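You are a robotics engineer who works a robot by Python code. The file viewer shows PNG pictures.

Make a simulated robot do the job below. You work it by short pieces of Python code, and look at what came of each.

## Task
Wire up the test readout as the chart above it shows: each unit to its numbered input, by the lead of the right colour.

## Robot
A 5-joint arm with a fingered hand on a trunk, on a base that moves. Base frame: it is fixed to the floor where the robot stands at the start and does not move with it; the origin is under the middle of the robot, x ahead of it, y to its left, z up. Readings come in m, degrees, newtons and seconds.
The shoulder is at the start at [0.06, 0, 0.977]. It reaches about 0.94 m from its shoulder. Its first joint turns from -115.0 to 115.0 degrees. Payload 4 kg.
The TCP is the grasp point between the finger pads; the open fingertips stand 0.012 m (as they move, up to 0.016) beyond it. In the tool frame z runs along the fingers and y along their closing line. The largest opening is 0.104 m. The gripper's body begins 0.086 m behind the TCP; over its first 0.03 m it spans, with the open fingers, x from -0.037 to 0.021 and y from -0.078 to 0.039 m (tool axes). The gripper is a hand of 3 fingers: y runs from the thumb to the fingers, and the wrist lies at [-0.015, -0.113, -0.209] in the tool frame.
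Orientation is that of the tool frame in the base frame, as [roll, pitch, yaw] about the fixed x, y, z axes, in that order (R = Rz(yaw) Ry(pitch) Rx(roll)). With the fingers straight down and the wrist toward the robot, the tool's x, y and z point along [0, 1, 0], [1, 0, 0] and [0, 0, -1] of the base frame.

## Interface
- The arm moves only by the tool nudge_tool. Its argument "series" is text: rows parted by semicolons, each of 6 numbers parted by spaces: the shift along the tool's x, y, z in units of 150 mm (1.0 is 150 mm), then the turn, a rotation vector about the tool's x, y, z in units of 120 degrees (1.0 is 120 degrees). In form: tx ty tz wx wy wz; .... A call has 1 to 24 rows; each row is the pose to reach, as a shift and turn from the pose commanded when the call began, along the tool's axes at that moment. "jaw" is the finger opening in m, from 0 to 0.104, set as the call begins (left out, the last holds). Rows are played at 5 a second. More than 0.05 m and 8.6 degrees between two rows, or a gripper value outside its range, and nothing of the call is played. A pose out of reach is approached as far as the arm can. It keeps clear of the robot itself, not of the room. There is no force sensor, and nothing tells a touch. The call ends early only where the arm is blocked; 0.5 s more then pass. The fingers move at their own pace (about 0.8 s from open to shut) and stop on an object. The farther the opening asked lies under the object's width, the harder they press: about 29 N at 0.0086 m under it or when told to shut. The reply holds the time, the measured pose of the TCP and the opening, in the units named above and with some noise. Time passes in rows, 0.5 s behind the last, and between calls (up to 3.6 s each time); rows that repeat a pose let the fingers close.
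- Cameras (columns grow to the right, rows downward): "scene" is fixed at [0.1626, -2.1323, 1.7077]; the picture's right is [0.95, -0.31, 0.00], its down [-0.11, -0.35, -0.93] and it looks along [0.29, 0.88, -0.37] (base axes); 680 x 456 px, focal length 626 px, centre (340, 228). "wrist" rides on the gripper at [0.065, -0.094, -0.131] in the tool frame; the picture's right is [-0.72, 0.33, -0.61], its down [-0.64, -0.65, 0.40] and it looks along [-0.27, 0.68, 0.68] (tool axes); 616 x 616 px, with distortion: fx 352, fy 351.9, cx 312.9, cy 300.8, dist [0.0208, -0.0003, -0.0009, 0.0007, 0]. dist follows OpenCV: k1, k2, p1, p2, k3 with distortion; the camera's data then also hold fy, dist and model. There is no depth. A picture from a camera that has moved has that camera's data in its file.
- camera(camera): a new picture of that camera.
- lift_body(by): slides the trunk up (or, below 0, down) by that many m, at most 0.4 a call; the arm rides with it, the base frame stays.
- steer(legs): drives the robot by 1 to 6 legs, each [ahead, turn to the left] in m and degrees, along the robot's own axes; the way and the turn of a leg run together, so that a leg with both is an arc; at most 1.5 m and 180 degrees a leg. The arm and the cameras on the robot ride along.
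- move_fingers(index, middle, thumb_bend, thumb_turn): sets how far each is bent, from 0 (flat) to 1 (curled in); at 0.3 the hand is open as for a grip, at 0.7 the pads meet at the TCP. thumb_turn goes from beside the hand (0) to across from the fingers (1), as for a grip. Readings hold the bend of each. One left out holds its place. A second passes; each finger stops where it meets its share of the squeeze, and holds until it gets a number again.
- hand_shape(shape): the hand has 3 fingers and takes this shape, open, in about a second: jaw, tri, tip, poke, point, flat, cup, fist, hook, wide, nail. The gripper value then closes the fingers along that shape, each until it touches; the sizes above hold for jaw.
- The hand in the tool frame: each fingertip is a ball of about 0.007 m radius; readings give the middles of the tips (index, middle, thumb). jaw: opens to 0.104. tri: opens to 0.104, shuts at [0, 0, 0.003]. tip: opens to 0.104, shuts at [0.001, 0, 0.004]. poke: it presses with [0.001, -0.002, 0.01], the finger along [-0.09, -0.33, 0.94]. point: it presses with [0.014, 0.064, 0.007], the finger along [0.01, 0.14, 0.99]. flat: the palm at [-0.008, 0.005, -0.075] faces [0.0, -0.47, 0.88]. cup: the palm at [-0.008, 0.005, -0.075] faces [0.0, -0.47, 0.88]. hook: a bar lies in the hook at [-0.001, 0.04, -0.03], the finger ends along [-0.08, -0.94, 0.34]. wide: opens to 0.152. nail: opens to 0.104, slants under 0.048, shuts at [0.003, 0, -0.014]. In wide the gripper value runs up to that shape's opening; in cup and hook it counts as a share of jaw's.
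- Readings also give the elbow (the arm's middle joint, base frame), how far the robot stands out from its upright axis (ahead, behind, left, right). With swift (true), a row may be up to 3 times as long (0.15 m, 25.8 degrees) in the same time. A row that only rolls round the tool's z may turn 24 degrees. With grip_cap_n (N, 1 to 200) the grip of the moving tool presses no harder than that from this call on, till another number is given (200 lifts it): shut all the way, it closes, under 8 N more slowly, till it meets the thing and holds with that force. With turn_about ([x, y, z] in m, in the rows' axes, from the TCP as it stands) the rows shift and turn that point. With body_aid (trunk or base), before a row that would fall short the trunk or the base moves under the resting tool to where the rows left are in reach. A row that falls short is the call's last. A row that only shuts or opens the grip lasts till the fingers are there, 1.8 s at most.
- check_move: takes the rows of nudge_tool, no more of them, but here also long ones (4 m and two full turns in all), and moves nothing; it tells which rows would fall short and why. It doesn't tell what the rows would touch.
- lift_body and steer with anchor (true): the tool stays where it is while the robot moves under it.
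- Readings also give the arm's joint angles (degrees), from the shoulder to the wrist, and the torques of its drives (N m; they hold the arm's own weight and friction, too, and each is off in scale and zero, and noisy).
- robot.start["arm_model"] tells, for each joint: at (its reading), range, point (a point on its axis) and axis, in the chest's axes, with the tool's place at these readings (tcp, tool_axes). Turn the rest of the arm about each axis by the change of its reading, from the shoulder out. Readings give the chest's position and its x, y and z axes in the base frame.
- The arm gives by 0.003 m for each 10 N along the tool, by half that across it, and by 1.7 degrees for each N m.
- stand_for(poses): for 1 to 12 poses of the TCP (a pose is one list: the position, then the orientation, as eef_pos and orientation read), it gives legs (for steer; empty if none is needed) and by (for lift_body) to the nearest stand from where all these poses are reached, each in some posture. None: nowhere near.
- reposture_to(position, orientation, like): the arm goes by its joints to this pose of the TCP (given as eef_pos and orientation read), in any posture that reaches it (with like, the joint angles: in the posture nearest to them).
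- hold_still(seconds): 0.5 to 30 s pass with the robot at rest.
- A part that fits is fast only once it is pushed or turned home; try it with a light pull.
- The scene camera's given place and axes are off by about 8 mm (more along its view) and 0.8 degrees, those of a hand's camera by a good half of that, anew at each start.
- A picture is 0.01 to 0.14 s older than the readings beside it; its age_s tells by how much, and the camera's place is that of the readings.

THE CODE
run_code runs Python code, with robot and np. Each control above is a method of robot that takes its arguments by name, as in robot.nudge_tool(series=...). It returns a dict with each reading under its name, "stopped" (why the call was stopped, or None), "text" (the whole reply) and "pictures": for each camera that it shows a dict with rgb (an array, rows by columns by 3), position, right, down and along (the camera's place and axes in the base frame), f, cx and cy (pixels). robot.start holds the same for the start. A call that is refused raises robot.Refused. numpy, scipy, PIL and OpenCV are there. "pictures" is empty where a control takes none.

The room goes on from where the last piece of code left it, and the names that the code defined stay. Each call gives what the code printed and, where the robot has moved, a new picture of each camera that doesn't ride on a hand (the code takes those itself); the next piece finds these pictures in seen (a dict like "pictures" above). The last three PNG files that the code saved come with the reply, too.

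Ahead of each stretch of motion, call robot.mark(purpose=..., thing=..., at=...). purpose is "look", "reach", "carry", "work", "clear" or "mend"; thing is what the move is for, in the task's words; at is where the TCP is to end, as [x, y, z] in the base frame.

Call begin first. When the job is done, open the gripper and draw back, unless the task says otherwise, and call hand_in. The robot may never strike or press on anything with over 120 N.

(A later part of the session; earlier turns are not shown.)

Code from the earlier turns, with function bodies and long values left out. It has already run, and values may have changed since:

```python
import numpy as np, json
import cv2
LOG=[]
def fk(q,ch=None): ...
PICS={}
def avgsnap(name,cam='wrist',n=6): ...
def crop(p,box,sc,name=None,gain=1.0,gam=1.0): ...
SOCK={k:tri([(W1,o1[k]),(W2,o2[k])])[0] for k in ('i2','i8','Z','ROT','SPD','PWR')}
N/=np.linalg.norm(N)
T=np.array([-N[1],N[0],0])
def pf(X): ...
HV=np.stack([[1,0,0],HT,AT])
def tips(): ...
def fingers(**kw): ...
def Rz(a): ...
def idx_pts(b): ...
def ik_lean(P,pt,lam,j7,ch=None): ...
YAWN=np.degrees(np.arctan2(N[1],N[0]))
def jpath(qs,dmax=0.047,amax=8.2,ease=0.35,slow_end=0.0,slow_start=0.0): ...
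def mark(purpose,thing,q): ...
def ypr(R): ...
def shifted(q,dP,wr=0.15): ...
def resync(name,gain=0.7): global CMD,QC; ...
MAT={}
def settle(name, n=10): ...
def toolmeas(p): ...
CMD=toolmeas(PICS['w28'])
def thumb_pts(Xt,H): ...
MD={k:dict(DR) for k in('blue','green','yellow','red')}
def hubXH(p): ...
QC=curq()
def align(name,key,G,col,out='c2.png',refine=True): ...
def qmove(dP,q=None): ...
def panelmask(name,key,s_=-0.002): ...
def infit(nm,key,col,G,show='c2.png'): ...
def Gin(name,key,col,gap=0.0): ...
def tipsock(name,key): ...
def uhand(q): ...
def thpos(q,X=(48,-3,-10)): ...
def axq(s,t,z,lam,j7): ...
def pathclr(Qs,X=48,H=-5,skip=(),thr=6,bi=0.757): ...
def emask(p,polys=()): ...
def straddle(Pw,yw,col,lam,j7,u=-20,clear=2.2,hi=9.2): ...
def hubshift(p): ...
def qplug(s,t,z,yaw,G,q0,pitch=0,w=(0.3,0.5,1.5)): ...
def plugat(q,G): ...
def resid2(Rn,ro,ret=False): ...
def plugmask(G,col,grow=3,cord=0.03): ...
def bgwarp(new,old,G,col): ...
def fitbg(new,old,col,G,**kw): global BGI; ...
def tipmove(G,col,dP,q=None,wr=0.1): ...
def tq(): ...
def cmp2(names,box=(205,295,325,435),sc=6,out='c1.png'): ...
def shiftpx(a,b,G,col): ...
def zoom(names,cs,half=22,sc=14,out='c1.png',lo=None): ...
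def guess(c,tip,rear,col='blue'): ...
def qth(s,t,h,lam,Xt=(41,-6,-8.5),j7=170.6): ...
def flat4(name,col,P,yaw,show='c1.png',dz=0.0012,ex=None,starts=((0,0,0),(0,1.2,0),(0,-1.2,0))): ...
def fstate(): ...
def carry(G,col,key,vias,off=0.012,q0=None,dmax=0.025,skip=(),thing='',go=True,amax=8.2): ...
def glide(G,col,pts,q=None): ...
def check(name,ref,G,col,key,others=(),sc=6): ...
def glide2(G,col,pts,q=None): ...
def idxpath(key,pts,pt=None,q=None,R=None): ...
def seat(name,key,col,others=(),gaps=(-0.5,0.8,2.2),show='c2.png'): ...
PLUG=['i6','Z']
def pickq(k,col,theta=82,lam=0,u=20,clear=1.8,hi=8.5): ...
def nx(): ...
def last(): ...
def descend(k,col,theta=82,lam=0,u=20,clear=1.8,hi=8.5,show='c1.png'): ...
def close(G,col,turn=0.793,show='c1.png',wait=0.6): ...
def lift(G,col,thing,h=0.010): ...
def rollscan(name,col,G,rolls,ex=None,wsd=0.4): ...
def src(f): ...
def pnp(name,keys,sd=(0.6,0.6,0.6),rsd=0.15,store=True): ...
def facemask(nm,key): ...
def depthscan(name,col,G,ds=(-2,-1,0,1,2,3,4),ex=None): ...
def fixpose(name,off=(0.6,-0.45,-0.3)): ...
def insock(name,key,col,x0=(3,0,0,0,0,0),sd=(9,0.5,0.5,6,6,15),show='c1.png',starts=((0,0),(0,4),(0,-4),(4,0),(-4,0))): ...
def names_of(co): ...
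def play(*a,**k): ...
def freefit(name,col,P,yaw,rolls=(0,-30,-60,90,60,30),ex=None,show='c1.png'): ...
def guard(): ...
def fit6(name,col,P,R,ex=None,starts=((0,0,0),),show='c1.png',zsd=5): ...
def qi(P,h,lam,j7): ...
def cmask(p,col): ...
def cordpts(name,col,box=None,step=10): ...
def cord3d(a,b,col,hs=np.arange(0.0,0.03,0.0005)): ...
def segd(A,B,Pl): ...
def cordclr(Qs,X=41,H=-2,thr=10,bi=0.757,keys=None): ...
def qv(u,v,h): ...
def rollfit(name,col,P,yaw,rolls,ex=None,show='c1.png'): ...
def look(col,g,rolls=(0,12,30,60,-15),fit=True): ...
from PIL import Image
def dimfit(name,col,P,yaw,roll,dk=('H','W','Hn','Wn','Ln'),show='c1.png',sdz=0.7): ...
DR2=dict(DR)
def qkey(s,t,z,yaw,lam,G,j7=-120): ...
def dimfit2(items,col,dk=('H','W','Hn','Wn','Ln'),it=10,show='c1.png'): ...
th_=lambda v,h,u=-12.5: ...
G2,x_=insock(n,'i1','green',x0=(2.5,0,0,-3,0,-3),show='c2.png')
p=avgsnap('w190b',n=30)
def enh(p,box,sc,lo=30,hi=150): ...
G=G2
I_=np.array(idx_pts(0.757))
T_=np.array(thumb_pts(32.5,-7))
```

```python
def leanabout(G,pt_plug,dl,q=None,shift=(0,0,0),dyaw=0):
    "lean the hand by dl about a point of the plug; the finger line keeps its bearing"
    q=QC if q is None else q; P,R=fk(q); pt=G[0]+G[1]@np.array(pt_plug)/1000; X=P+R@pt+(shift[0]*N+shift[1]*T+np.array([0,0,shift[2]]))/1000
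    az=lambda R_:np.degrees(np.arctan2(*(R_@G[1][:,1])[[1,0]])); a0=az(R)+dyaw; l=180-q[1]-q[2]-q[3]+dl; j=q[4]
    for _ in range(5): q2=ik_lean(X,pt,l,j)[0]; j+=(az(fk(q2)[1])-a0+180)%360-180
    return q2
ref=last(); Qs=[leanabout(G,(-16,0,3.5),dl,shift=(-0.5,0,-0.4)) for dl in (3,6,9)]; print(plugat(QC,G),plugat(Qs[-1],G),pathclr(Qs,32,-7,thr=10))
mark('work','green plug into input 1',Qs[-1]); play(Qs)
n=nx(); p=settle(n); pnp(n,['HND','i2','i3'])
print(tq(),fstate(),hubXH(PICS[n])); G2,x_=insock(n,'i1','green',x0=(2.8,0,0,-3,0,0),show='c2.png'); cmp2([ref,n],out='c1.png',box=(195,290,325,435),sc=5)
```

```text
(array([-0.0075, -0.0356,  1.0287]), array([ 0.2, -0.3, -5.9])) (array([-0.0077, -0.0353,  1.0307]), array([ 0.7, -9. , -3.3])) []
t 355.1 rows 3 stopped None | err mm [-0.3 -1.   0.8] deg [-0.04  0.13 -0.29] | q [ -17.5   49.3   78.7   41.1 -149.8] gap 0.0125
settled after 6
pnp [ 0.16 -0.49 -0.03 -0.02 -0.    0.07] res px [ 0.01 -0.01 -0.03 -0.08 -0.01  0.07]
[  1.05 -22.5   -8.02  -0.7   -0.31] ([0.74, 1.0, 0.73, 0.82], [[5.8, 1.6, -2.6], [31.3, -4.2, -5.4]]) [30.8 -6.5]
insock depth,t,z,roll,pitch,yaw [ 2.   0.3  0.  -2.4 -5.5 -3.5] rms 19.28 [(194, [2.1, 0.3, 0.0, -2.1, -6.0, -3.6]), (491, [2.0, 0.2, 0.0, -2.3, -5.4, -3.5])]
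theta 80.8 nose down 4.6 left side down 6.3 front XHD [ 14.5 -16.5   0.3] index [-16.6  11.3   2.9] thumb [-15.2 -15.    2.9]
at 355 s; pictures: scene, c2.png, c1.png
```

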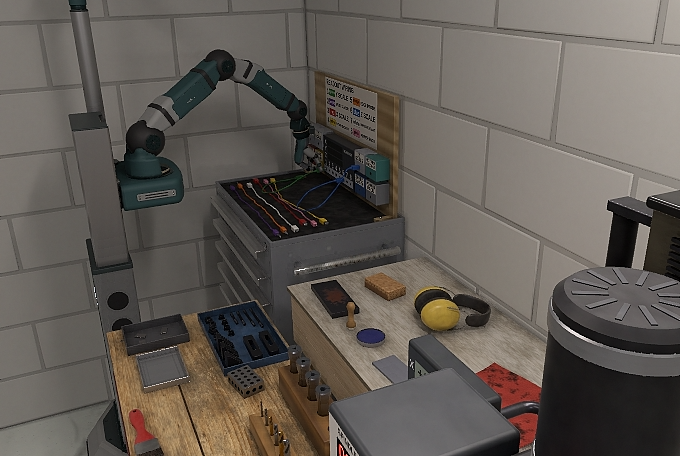

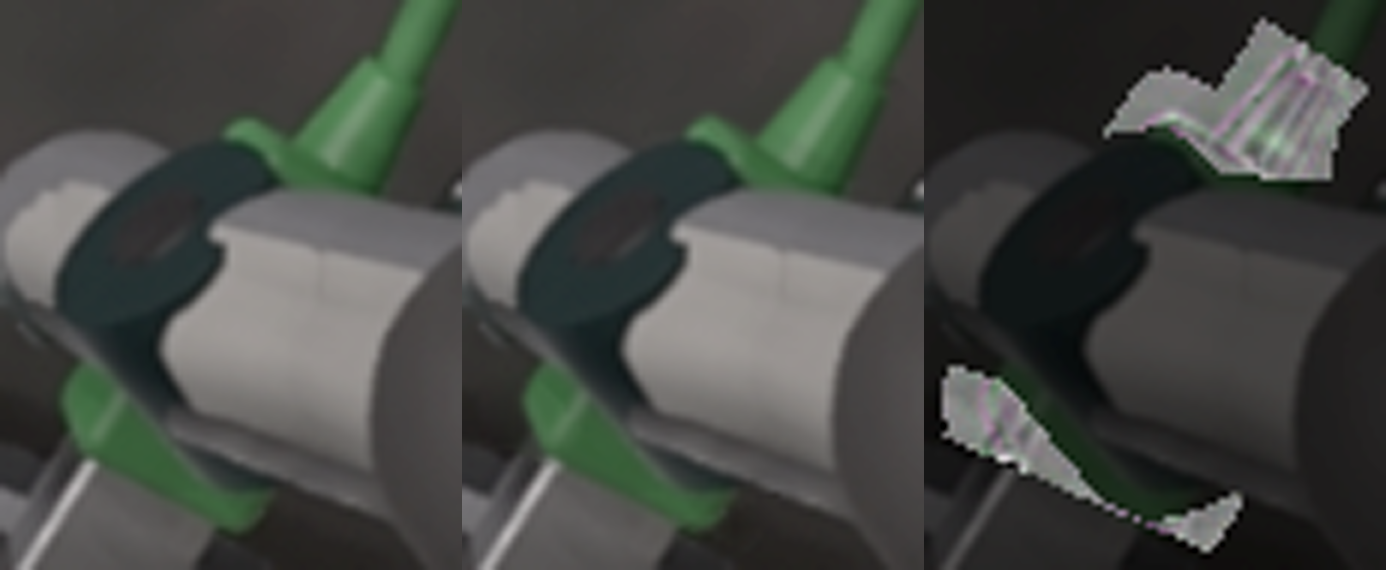

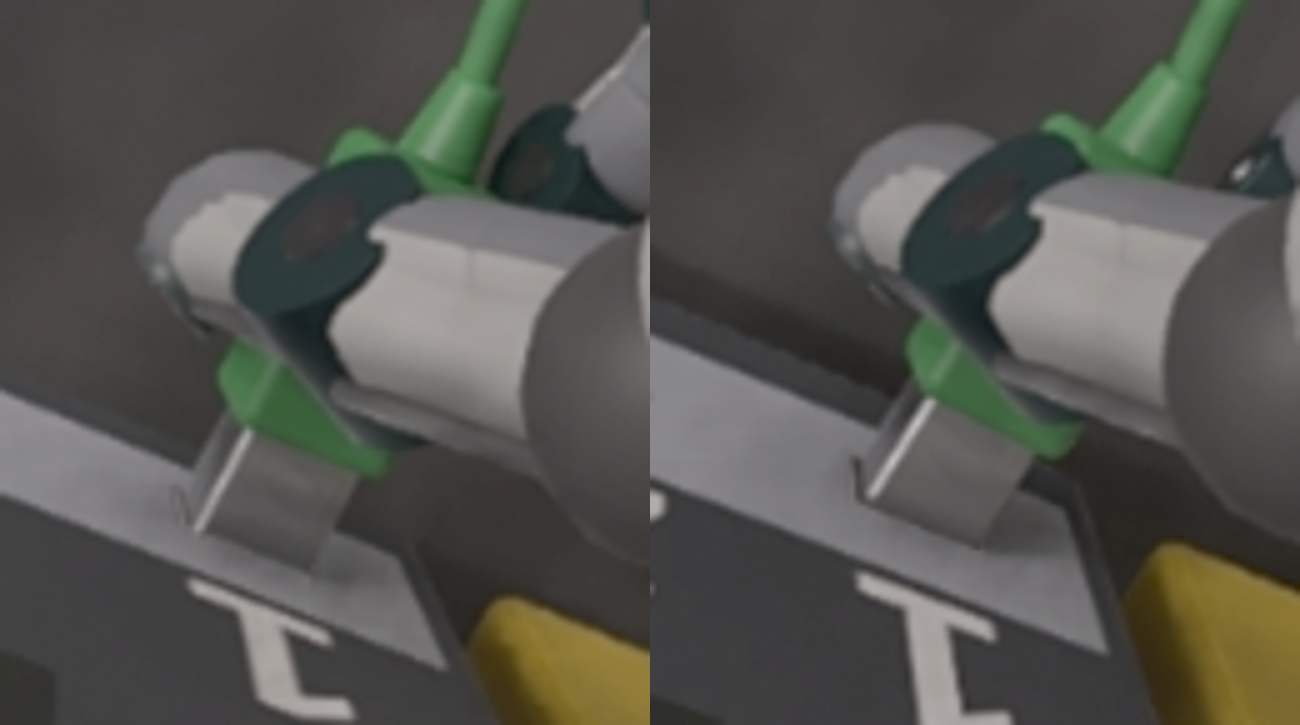

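```python
G=G2; ref=last(); Qs=[leanabout(G,(-16,0,3),0,shift=s_,dyaw=y_) for s_,y_ in (((0.5,-0.8,1.0),1.5),((1.2,-1.6,2.0),3),((2.4,-1.6,2.2),3),((3.6,-1.6,2.2),3))]; play(Qs)
n=nx(); p=settle(n); pnp(n,['HND','i2','i3'])
print(tq(),fstate(),hubXH(PICS[n])); G2,x_=insock(n,'i1','green',x0=(3.5,0,0,-2,-2,-1),show='c2.png'); cmp2([ref,n],out='c1.png',box=(195,290,325,435),sc=5)
```

```text
t 356.7 rows 4 stopped None | err mm [-1.5 -0.7  0.1] deg [-0.1   0.17  0.01] | q [ -17.2   49.1   78.9   41.2 -153.4] gap 0.0124
settled after 2
pnp [-0.07 -0.61  0.16 -0.02 -0.01  0.05] res px [ 0.02 -0.    0.01 -0.05 -0.05  0.04]
[  2.15 -23.79  -8.45  -1.16  -0.36] ([0.75, 1.0, 0.71, 0.83], [[4.3, -0.7, -5.3], [31.2, -3.3, -5.7]]) [30.8 -6.6]
insock depth,t,z,roll,pitch,yaw [ 3.9  0.1  0.  -0.9 -5.1 -1.5] rms 21.28 [(171, [3.8, 0.2, 0.0, -0.8, -3.7, -0.9]), (429, [3.8, 0.2, -0.0, -1.5, -3.7, -0.9])]
theta 82.2 nose down 5.1 left side down 4.4 front XHD [ 14.3 -15.4   2. ] index [-13.8  11.5   7. ] thumb [-14.9 -15.5   5.3]
at 357 s; pictures: scene, c2.png, c1.png
```

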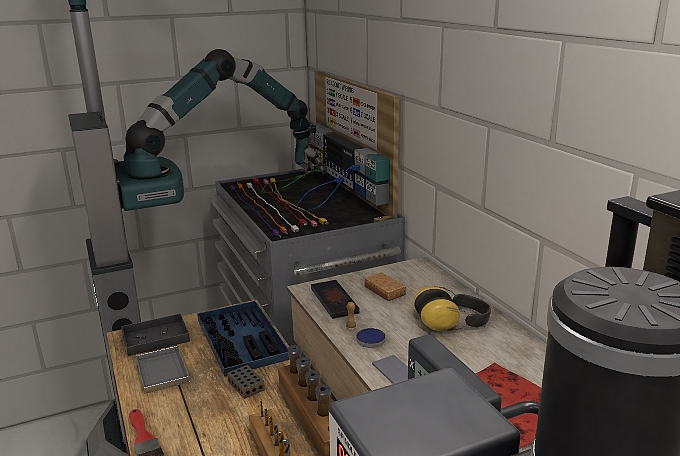

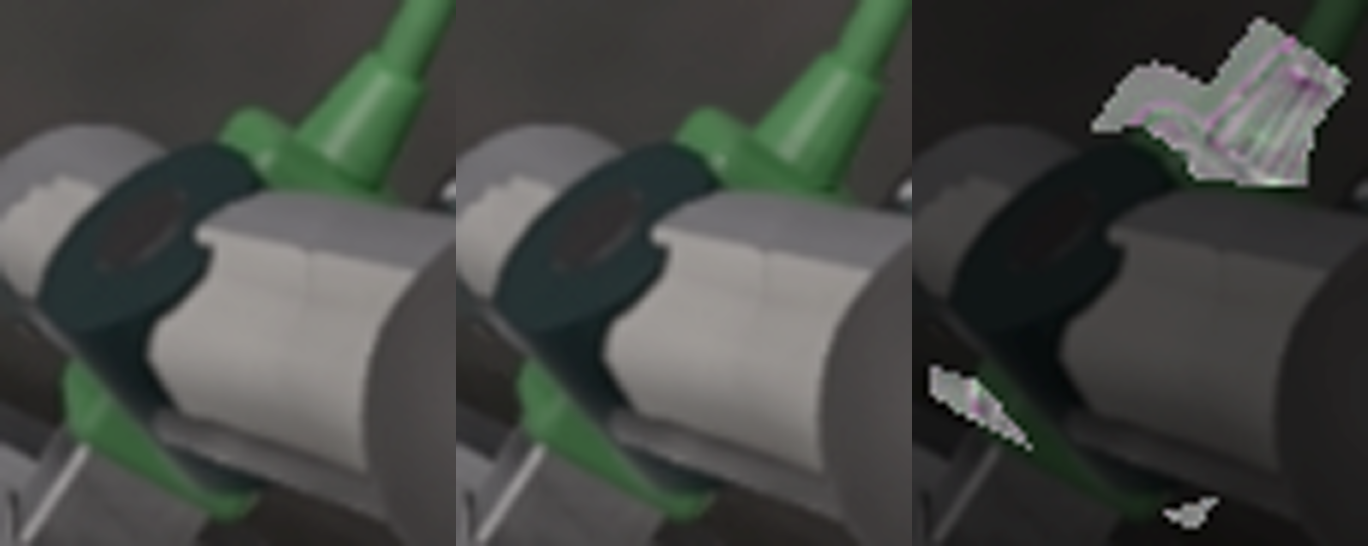

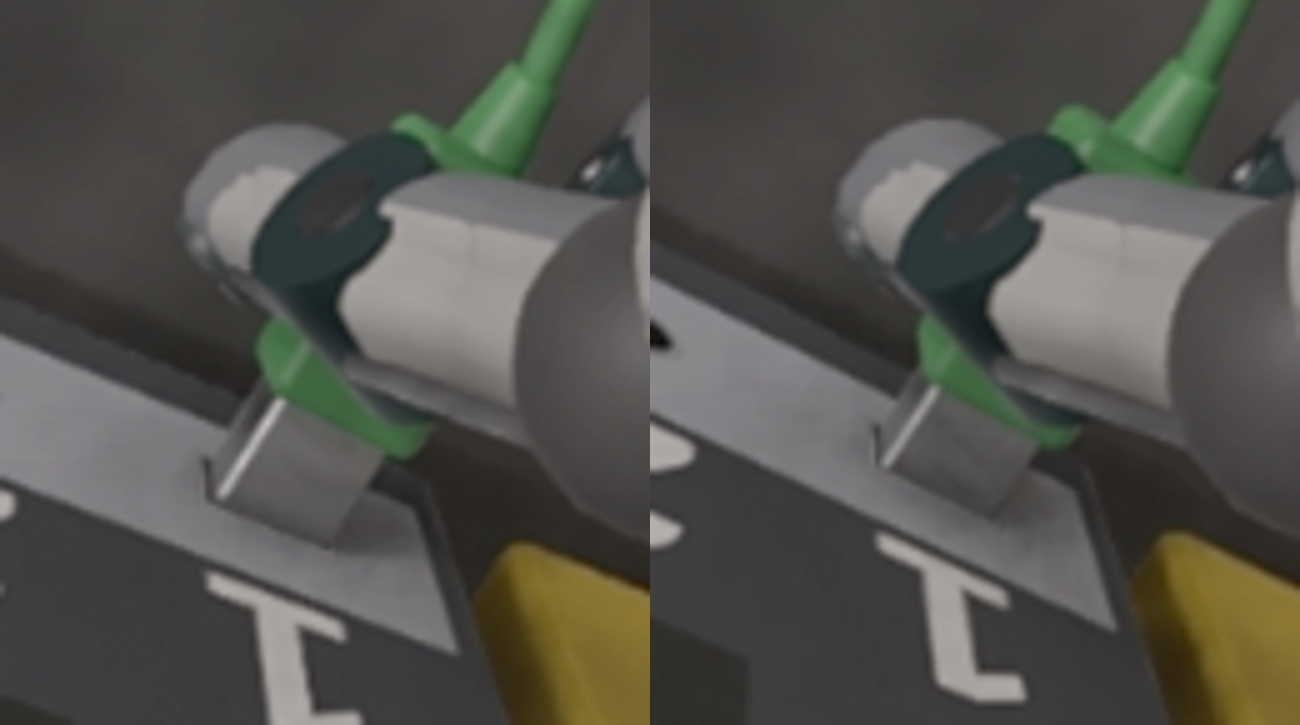

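```python
G=G2; ref=last(); Qs=[leanabout(G,(-16,0,3),0,shift=s_,dyaw=y_) for s_,y_ in (((1.2,0,-0.2),0.4),((2.4,0,-0.4),0.8),((3.5,0,-0.5),0.8))]; play(Qs)
n=nx(); p=settle(n); pnp(n,['HND','i2','i3'])
print(tq(),fstate(),hubXH(PICS[n])); G2,x_=insock(n,'i1','green',x0=(6,0,0,-1,-2,-1),show='c2.png'); cmp2([ref,n],out='c1.png',box=(195,290,325,435),sc=5)
```

```text
t 357.4 rows 3 stopped None | err mm [-2.1 -1.2  0.6] deg [-0.05  0.27 -0.35] | q [ -17.1   49.6   78.    41.7 -154. ] gap 0.0124
pnp [ 0.23 -0.91  0.49  0.02 -0.01  0.07] res px [ 0.05  0.02 -0.04 -0.1  -0.03  0.06]
[  2.32 -22.86  -8.85  -1.23  -0.37] ([0.75, 1.0, 0.71, 0.83], [[4.3, -0.7, -5.3], [31.2, -3.3, -5.7]]) [30.9 -6.6]
insock depth,t,z,roll,pitch,yaw [ 6.5  0.1 -0.  -1.6 -4.1 -0.6] rms 22.42 [(751, [6.5, 0.1, 0.0, -2.1, -3.1, -0.3]), (895, [6.5, 0.2, -0.0, -2.3, -3.2, -0.2])]
theta 81.8 nose down 6.2 left side down 4.9 front XHD [ 14.4 -15.    1.9] index [-13.5  11.5   6.7] thumb [-14.7 -15.4   4.7]
at 357 s; pictures: scene, c2.png, c1.png
```

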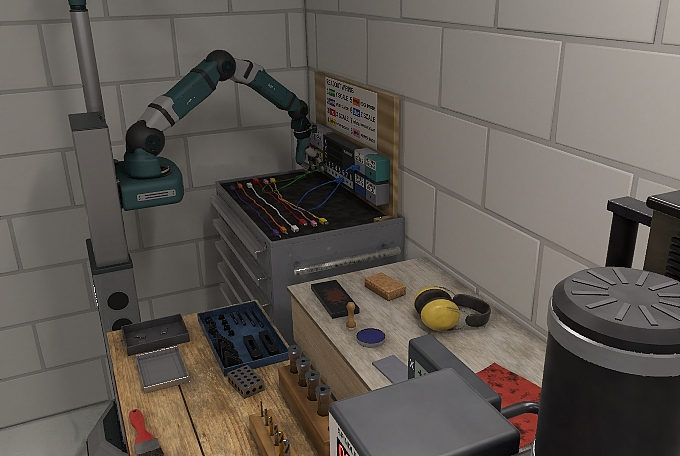

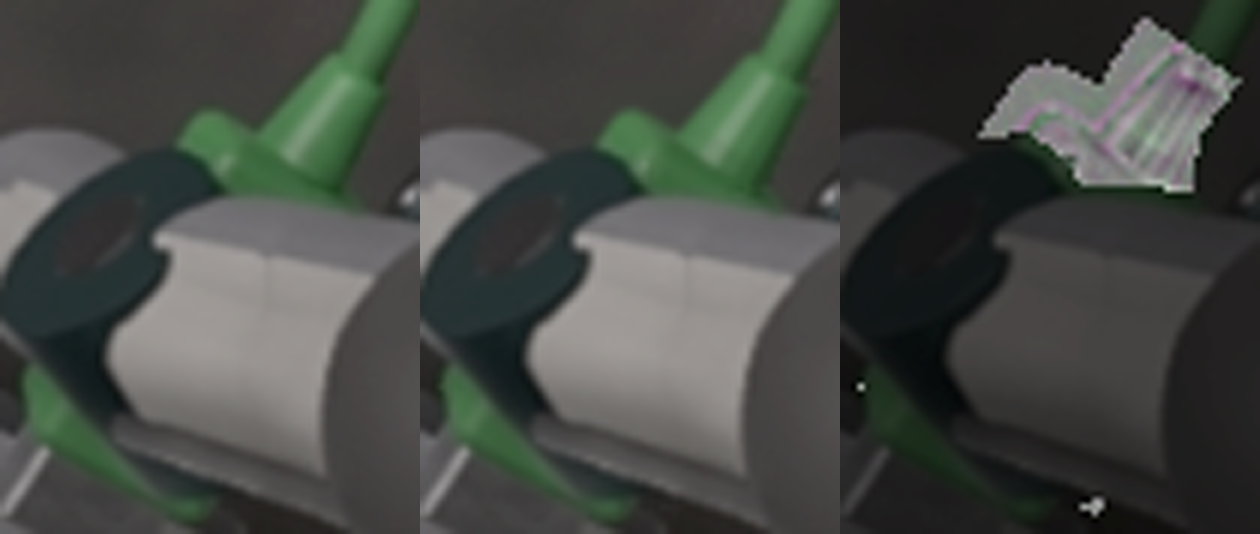

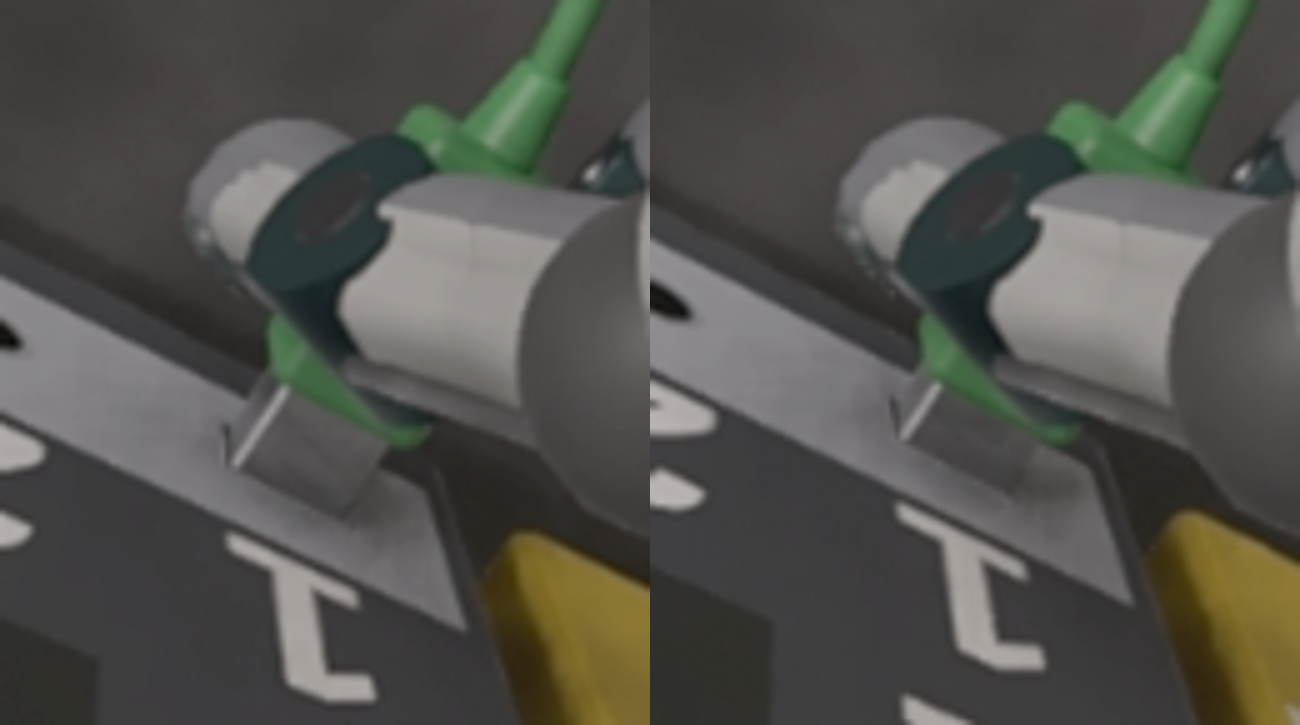

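```python
G=G2; ref=last(); Qs=[leanabout(G,(-16,0,3),0,shift=s_) for s_ in ((1.5,0,0),(3,0,0),(4.5,0,0),(6,0,0),(7.5,0,0))]; print(pathclr(Qs,31,-4,thr=8)); play(Qs)
n=nx(); p=settle(n); pnp(n,['HND','i2','i3'])
print(tq(),fstate(),hubXH(PICS[n])); G2,x_=insock(n,'i1','green',x0=(11,0,0,-1,-1,0),sd=(9,.3,.3,2,2,3),show='c2.png'); cmp2([ref,n],out='c1.png',box=(195,290,325,435),sc=5)
```

```text
[(2.1, 'th1', 'units', 4), (3.1, 'idx1', 'units', 4)]
t 358.8 rows 5 stopped None | err mm [-0.9 -0.9  1.7] deg [-0.09  0.22 -0.01] | q [ -16.9   50.7   75.7   42.8 -154.5] gap 0.0125
pnp [-0.15 -0.67 -0.32 -0.02  0.    0.02] res px [-0.02 -0.01  0.02 -0.08 -0.03  0.05]
[  2.56 -23.09  -9.45  -1.5   -0.44] ([0.75, 1.0, 0.72, 0.83], [[4.3, -0.7, -5.3], [30.9, -2.6, -4.8]]) [31.2 -6.9]
insock depth,t,z,roll,pitch,yaw [ 7.7  0.1  0.  -2.1 -0.8 -1.1] rms 18.20 [(117, [7.6, 0.2, 0.0, -2.0, -0.5, -1.0]), (513, [7.8, 0.0, -0.0, -1.6, -1.8, -1.7])]
theta 82.8 nose down 9.5 left side down 5.4 front XHD [15.7 -8.9  0.7] index [-7.6 11.8  5.9] thumb [ -9.  -14.7   2.8]
at 359 s; pictures: scene, c2.png, c1.png
```

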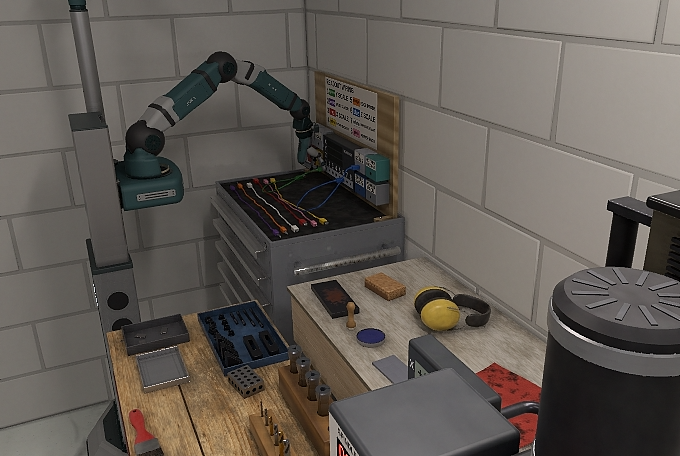

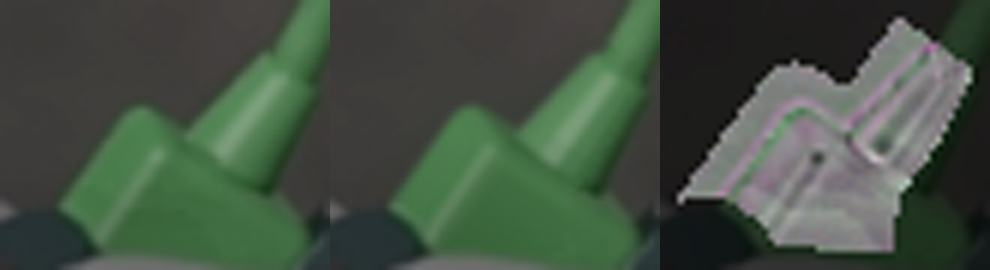

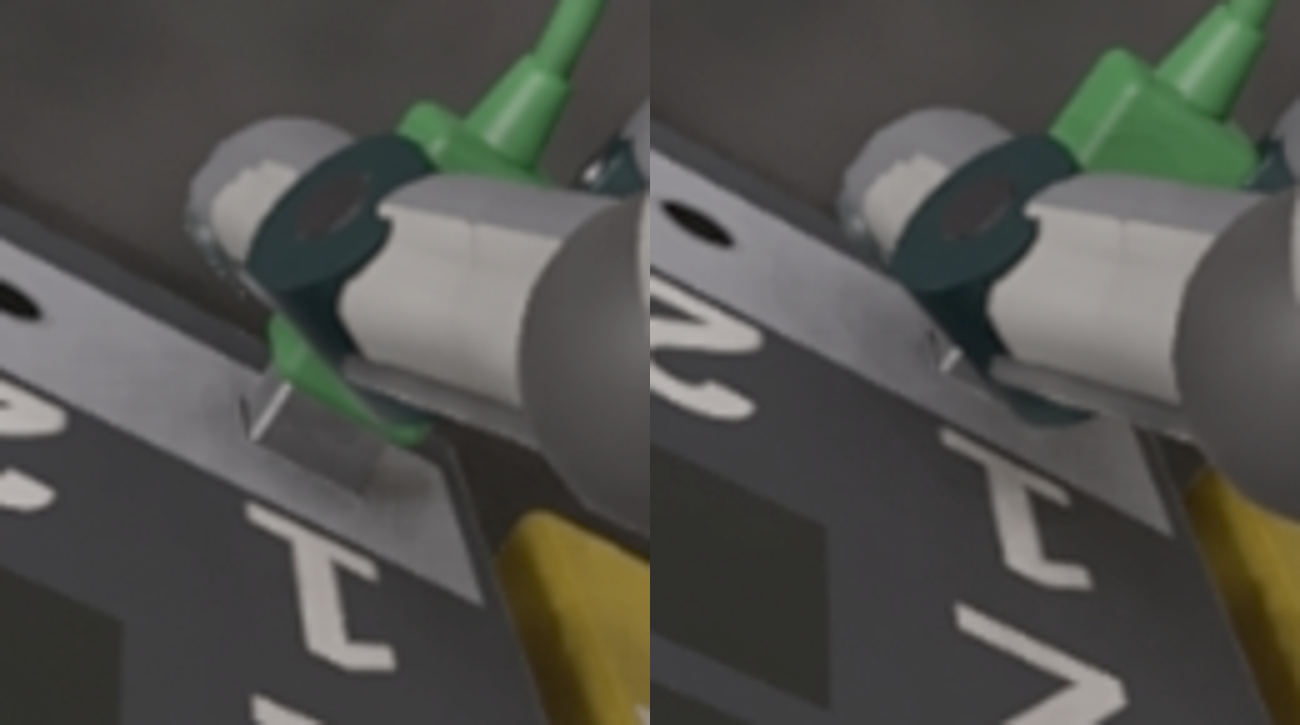

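```python
resync(last()); fingers(thumb_bend=0.705,thumb_turn=0.66)
Qs=idxpath('i1',[(-21,15,2),(-31,14.8,1.2),(-41,13,0.6),(-43.5,10,0.5),(-41,8.6,0.5),(-38.5,8.6,0.5),(-36,9,0.5),(-33.5,9.4,0.5),(-31.5,9.6,0.5),(-29.8,9.6,0.5),(-28.5,9.2,0.3)])
mark('work','green plug into input 1',Qs[-1]); play(Qs)
n=nx(); p=settle(n); pnp(n,['HND','i2','i3']); print(tq(),fstate(),tipsock(n,'i1')); x_=seat(n,'i1','green'); crop(p,(150,230,400,480),4,'c1.png',gam=0.65);
```

```text
bend [0.75, 1.0, 0.72, 0.68] stopped None gap 0.0299 
 tips tool [[4.8, -3.0, -4.9], [-10.5, -7.1, -57.9], [48.7, -7.7, -8.0]] 
 XHD [[4.8, 0.6, -5.7], [-10.5, 29.2, -50.5], [48.7, -1.3, -11.0]]
t 362.8 rows 11 stopped None | err mm [ 0.9  0.3 -0.5] deg [-0.08  0.09  0.07] | q [ -17.1   48.8   80.5   40.  -154.4] gap 0.0217
settled after 7
pnp [ 0.42 -1.01 -0.54 -0.03  0.01  0.02] res px [-0.03 -0.02 -0.05 -0.08  0.01  0.08]
[  2.85 -23.17  -7.18  -0.68  -0.19] ([0.75, 1.0, 0.74, 0.75], [[4.3, -2.1, -4.3], [41.7, -5.4, -7.6]]) [[-25.3, 9.8, -1.1], [-27.9, -27.8, -0.4]]
i1 gap 5.5  t -1.1  yaw 6.2 rms 15.1 [(np.float64(1.13), [0.8, 0.3, 9.8]), (np.float64(1.131), [0.8, 0.3, 9.5]), (np.float64(1.0), [5.5, -1.1, 6.2])]
at 363 s; pictures: scene, c2.png, c1.png
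```

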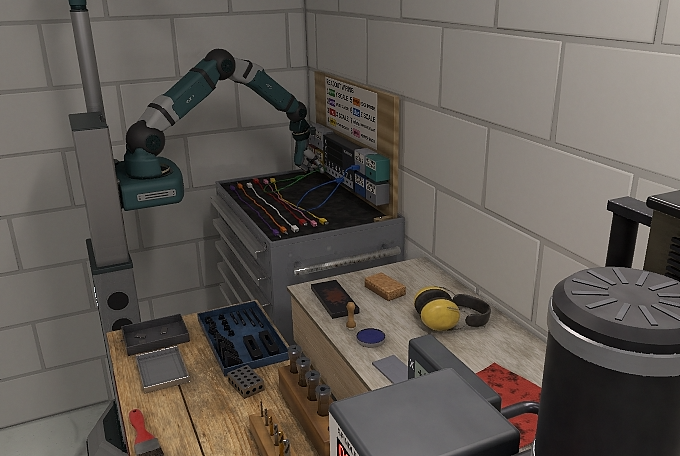

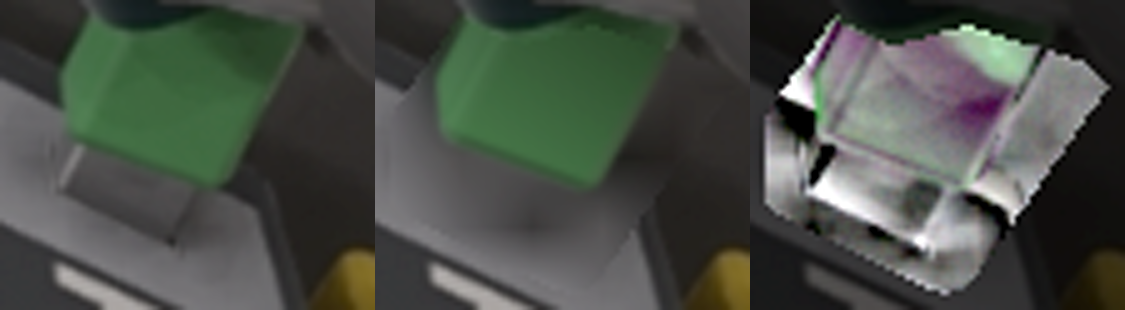

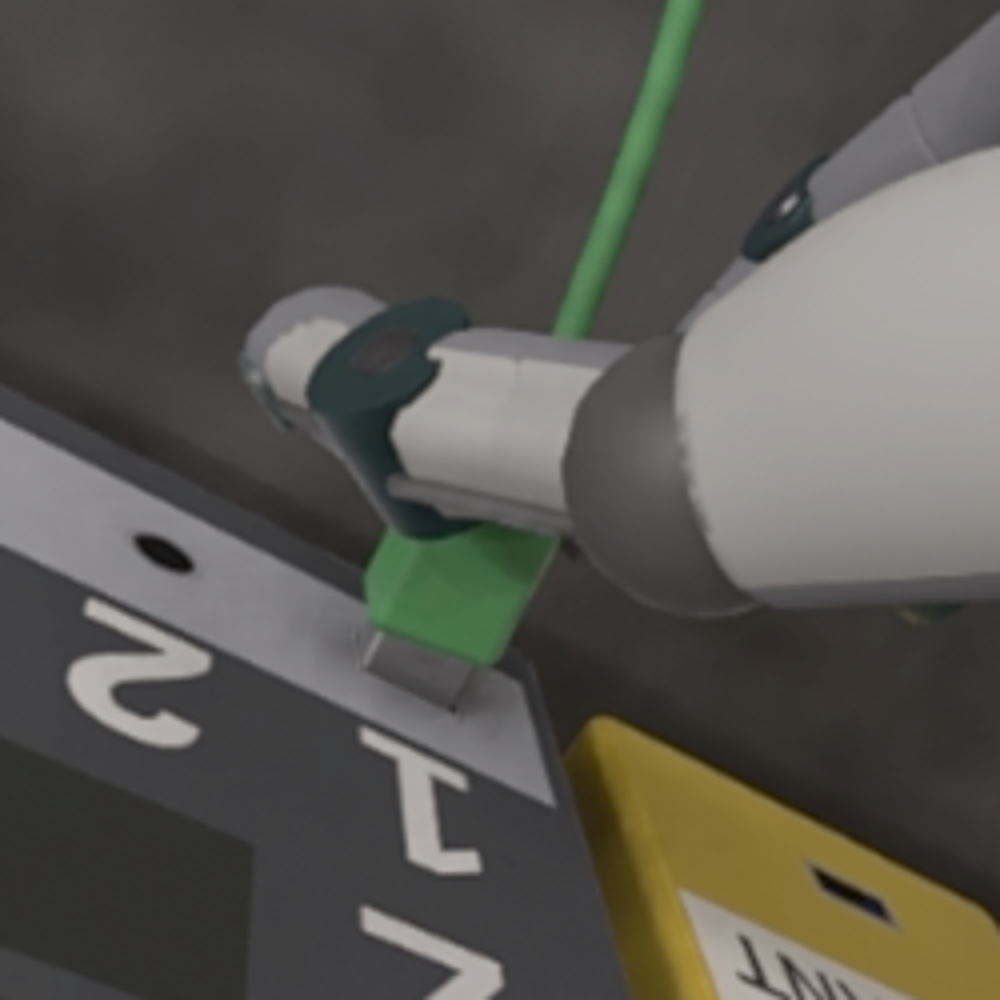

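```python
resync(last())
Qs=idxpath('i1',[(-28,13.5,0.8),(-36,14.2,0.8),(-43,12.5,0.5),(-47,9.3,0.3)]); mark('mend','green plug into input 1',Qs[-1]); play(Qs)
fingers(thumb_bend=0.712,thumb_turn=0.805)
n=nx(); p=settle(n); pnp(n,['HND','i2','i3']); print(tq(),fstate(),tipsock(n,'i1')); G2,x_=insock(n,'i1','green',x0=(7.3,0,0,0,0,2),sd=(9,.3,.3,2,3,5),show='c2.png'); crop(p,(150,230,400,480),4,'c1.png',gam=0.65);
```

```text
t 364.5 rows 4 stopped None | err mm [ 0.2  0.5 -0.7] deg [-0.   -0.07  0.1 ] | q [ -17.7   46.1   85.8   37.3 -153.9] gap 0.0223
bend [0.75, 1.0, 0.71, 0.86] stopped None gap 0.0056 
 tips tool [[3.9, -4.0, -4.0], [-10.1, -6.6, -56.5], [23.3, -7.6, 1.7]] 
 XHD [[3.9, -0.8, -5.6], [-10.1, 28.7, -49.1], [23.3, -7.1, -3.2]]
settled after 4
pnp [-0.11 -0.67  0.14  0.   -0.01  0.05] res px [ 0.05  0.   -0.05 -0.1  -0.01  0.07]
[  0.93 -21.6   -7.02  -0.48  -0.21] ([0.75, 1.0, 0.71, 0.86], [[3.9, -0.8, -5.6], [23.3, -7.1, -3.2]]) [[-46.7, 10.1, -0.4], [-42.9, -9.9, -3.3]]
insock depth,t,z,roll,pitch,yaw [ 8.6  0.1  0.  -2.9 -0.8  0.8] rms 12.51 [(65, [8.5, 0.1, 0.0, -2.6, -1.5, 0.5]), (666, [8.5, 0.1, 0.0, -2.5, -0.3, 1.0])]
theta 81.0 nose down 9.5 left side down 5.9 front XHD [  7.8 -43.8   1.1] index [-42.4  10.6   0.8] thumb [-38.9  -9.2  -3.2]
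at 365 s; pictures: scene, c2.png, c1.png
```

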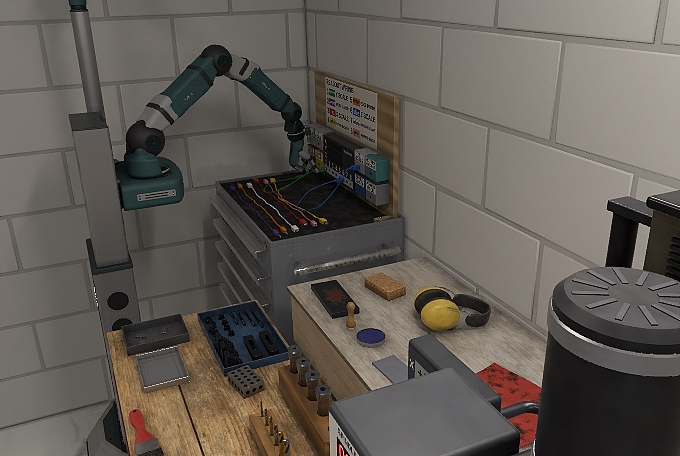

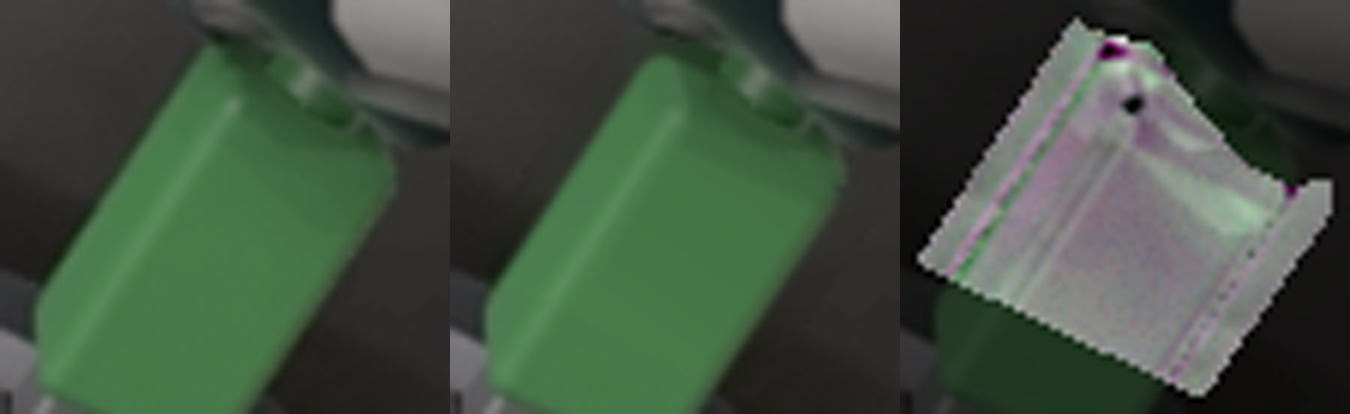

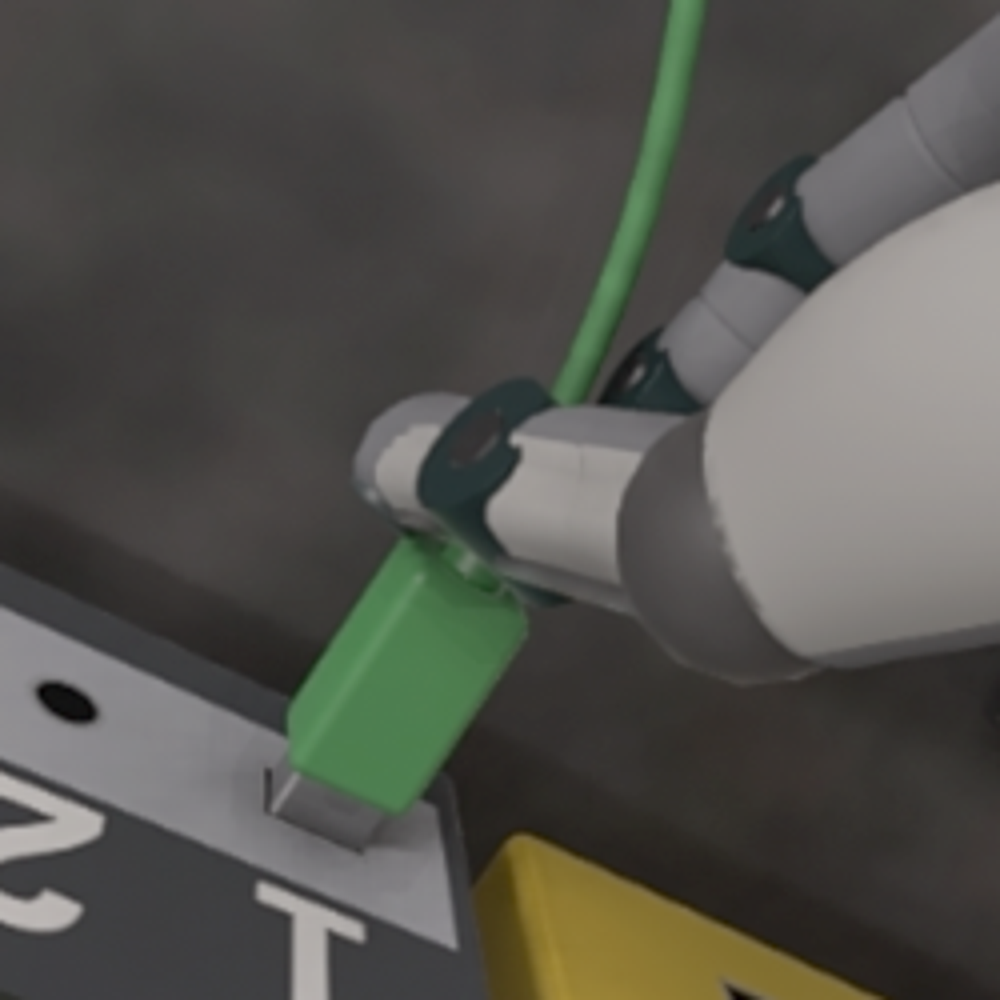

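```python
resync(last()); R_=Rz(-6)@fk(QC)[1]; itm=tips()[0]
Qs=idxpath('i1',[(-43.5,10,1.0),(-40.5,10,1.2),(-38,10,1.2),(-36,10,1.2),(-34,10,1.2),(-32.5,10,1.2),(-31,10,1.2)],pt=itm,R=R_); mark('work','green plug into input 1',Qs[-1]); play(Qs)
n=nx(); p=settle(n); pnp(n,['HND','i2','i3']); print(tq(),fstate(),tipsock(n,'i1')); G2,x_=insock(n,'i1','green',x0=(12,0,0,0,0,0),sd=(9,.3,.3,2,3,5),show='c2.png'); crop(p,(150,230,400,480),4,'c1.png',gam=0.65);
```

```text
t 367.3 rows 7 stopped None | err mm [-3.9  0.2 -0.7] deg [-0.03  0.4  -0.12] | q [ -17.5   48.4   80.9   40.4 -147.9] gap 0.0058
settled after 3
pnp [-0.27 -0.66  0.08 -0.   -0.   -0.02] res px [ 0.01  0.01  0.04 -0.07 -0.06  0.03]
[  4.74 -26.79 -12.62  -3.09  -0.52] ([0.76, 1.0, 0.73, 0.85], [[4.7, -1.6, -7.3], [24.9, -3.3, -3.4]]) [[-35.1, 9.3, 2.3], [-37.7, -10.4, -3.3]]
insock depth,t,z,roll,pitch,yaw [14.3 -0.1 -0.  -1.5 -0.7 -0.5] rms 15.74 [(64, [14.1, -0.1, 0.0, -1.2, 0.1, -0.3]), (90, [14.0, -0.0, -0.0, -1.1, 0.5, -0.1])]
theta 76.2 nose down 9.2 left side down 4.8 front XHD [  5.1 -38.6   0.7] index [-36.6   9.    3. ] thumb [-39.1 -10.6  -3.1]
at 367 s; pictures: scene, c2.png, c1.png
```

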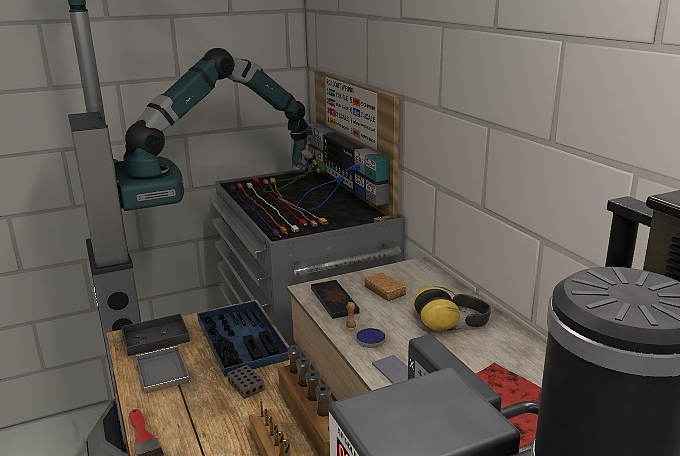

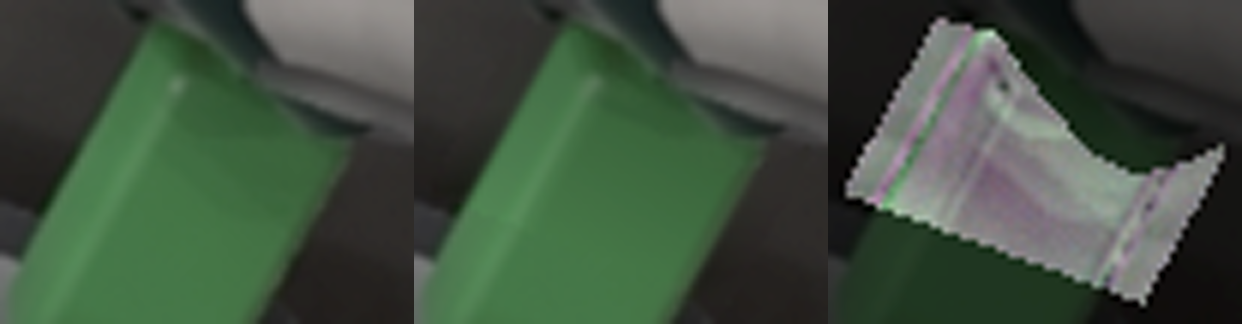

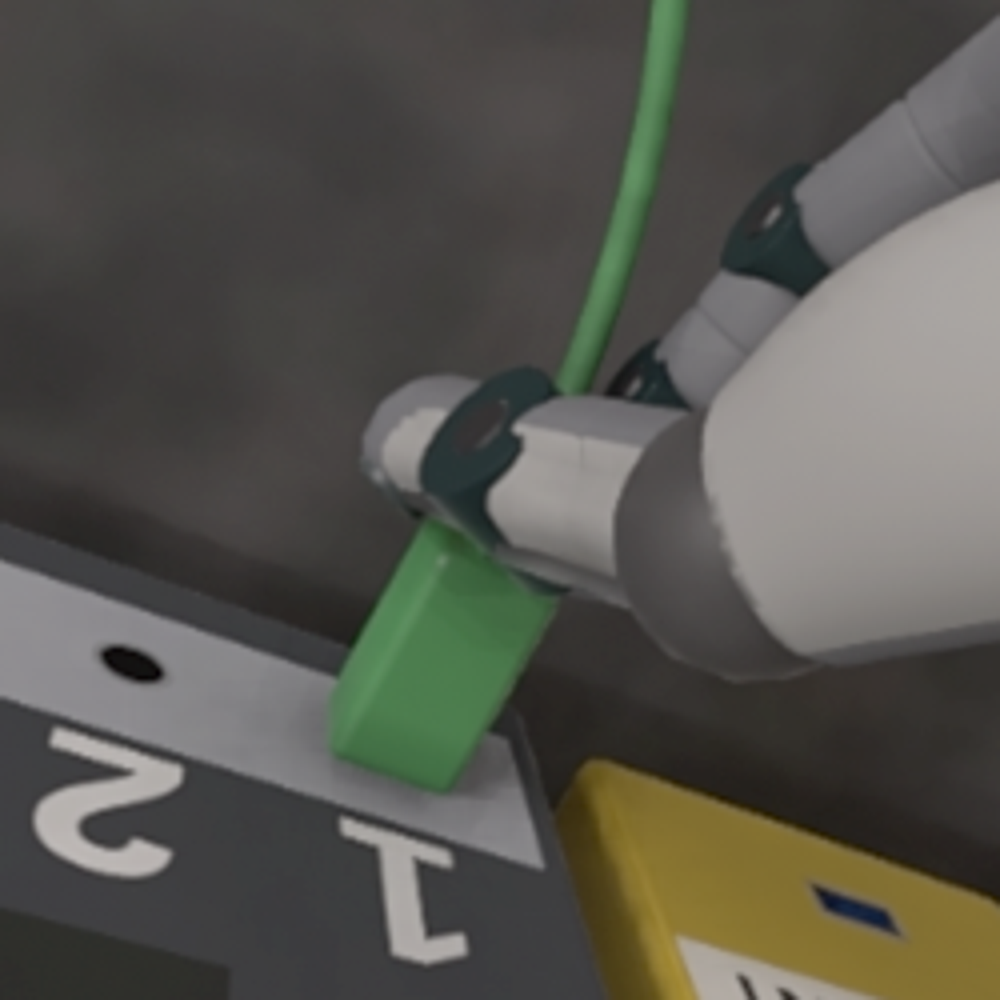

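```python
PLUG.append('i1')
Qs=idxpath('i1',[(-36,10,1.2),(-43,10,1.5)],pt=itm); mark('clear','green plug in input 1',Qs[-1]); play(Qs); fingers(index=0.757,thumb_bend=0.705,thumb_turn=0.68)
n=nx(); p=settle(n); pnp(n,['HND','i2','i3']); x_=seat(n,'i1','green',show=None)
MD['white']=dict(DR2); MD['white'].update(Ln=0.0095,Wn=0.0132,Hn=0.0047,rn=0.0008,lt=0.0015,tp=0.0007)
print({k:(pf(v[0]).round(4),round(v[1]-YAWN,1)) for k,v in MAT.items()})
qg=pickq('whiteR','white',theta=84,u=19); qa=shifted(qg,[0,0,0.018]); print(qg.round(1))
vi=[shifted(QC,[-0.004,0,0.022]),axq(-.16,-.07,1.075,4,-138),axq(-.245,-.25,1.05,0,-118),shifted(qg,[0,0.02,0.04]),qa]
Qs=jpath([QC]+vi,dmax=0.045,slow_start=0.01,slow_end=0.01); print(len(Qs),pathclr(Qs,39,-5,thr=10),cordclr(Qs,39,-5,thr=20),pathclr([qg],39,-5,thr=8))
```

```text
t 368.3 rows 2 stopped None | err mm [0.8 0.4 0.1] deg [ 0.05 -0.05 -0.06] | q [ -17.7   46.9   83.7   38.6 -147.8] gap 0.0059
bend [0.75, 1.0, 0.72, 0.74] stopped None gap 0.0194 
 tips tool [[5.1, -4.7, -2.5], [-10.1, -6.6, -56.5], [39.4, -9.6, -2.1]] 
 XHD [[5.1, -2.2, -4.8], [-10.1, 28.7, -49.1], [39.4, -6.4, -7.5]]
pnp [-0.36 -0.75 -0.33 -0.    0.01 -0.01] res px [ 0.01 -0.   -0.02 -0.09 -0.01  0.05]
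i1 gap -0.3  t -0.1  yaw 0.1 rms 11.2 [(np.float64(1.0), [-0.3, -0.1, 0.1]), (np.float64(1.001), [-0.3, -0.2, 0.0]), (np.float64(1.0), [-0.3, -0.2, 0.1])]
{'yellowL': (array([-0.1662,  0.1256,  0.9659]), np.float64(88.5)), 'pinkL': (array([-0.196 ,  0.1217,  0.9664]), np.float64(91.0)), 'redL': (array([-0.227 ,  0.1501,  0.9659]), np.float64(89.6)), 'whiteL': (array([-0.2661,  0.1081,  0.9659]), np.float64(89.8)), 'orangeL': (array([-0.3008,  0.1154,  0.9664]), np.float64(89.7)), 'purpleL': (array([-0.3326,  0.1038,  0.9664]), np.float64(89.9)), 'whiteR': (array([-0.2661, -0.4163,  0.9659]), np.float64(-89.5)), 'yellowR': (array([-0.1604, -0.3992,  0.9671]), np.float64(-90.1)), 'pinkR': (array([-0.1939, -0.4018,  0.9664]), np.float64(-88.9)), 'redR': (array([-0.2227, -0.3754,  0.9671]), np.float64(-89.6)), 'orangeR': (array([-0.3014, -0.4078,  0.9664]), np.float64(-90.6)), 'purpleR': (array([-0.3301, -0.4198,  0.9664]), np.float64(-89.7)), 'greenL': (array([-0.0462,  0.0989,  0.9675]), np.float64(8.4))}
[  22.9   40.8  108.5   30.7 -107.3]
16 [(-0.6, 'idx1', 'boot i1', 0), (8.3, 'idx1', 'in i1', 0), (8.8, 'idx2', 'boot i1', 0), (8.8, 'th1', 'orangeR', 15), (9.2, 'th1', 'whiteR', 15), (9.7, 'idx1', 'whiteR', 15)] [] [(-5.0, 'mid3', 'redR', 0), (-4.2, 'mid2', 'redR', 0), (-0.4, 'th1', 'whiteR', 0), (0.3, 'th1', 'mat', 0), (0.8, 'idx1', 'whiteR', 0), (1.6, 'idx1', 'mat', 0), (1.8, 'th1', 'orangeR', 0), (2.3, 'idx2', 'whiteR', 0), (2.9, 'idx2', 'mat', 0), (4.0, 'idx2', 'whiteR.boot', 0), (4.7, 'mid2', 'redR.nose', 0), (4.9, 'mid3', 'redR.nose', 0), (5.0, 'idx1', 'whiteR.boot', 0), (5.5, 'mid3', 'redR.boot', 0), (6.5, 'th1', 'whiteR.boot', 0), (7.0, 'th2', 'whiteR', 0), (7.6, 'mid2', 'redR.boot', 0)]
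at 369 s; pictures: scene
```

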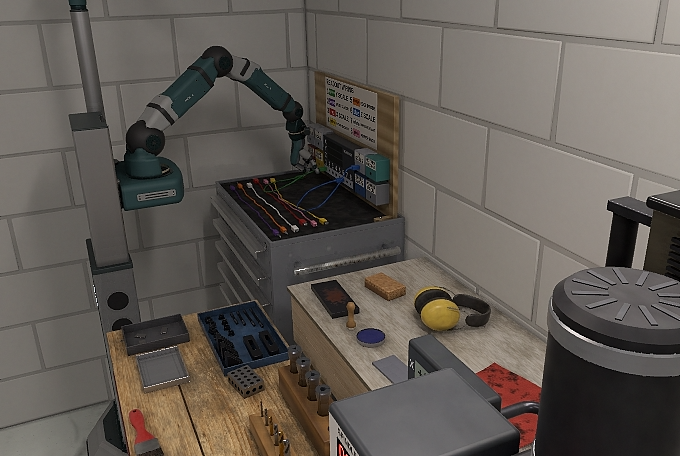

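```python
It=np.array([5.2,-1.3,-5.4]); it_=HV.T@It/1000
qg=pickq('redR','red',theta=84,u=19); qa=shifted(qg,[0,0,0.018]); print(qg.round(1))
vi=[shifted(QC,[-0.006,0.003,0.022]),axq(-.15,-.07,1.08,4,-138),axq(-.225,-.22,1.055,0,-118),shifted(qg,[-0.003,0.012,0.04]),qa]
Qs=jpath([QC]+vi,dmax=0.045,slow_start=0.01,slow_end=0.01); print(len(Qs),pathclr(Qs,39,-5,thr=9),cordclr(Qs+[qg],39,-5,thr=20),pathclr([qg],39,-5,thr=8,skip=('redR',)))
```

```text
[  16.5   43.6  102.4   34.  -100.8]
15 [(0.7, 'idx1', 'boot i1', 0), (8.3, 'th1', 'redR', 14), (8.7, 'idx1', 'redR', 14), (8.8, 'idx1', 'in i1', 0)] [] [(0.4, 'th1', 'mat', 0), (1.7, 'idx1', 'mat', 0), (3.0, 'idx2', 'mat', 0), (6.0, 'idx1', 'pinkR.boot', 0)]
at 369 s; pictures: none, as the robot has not moved
```

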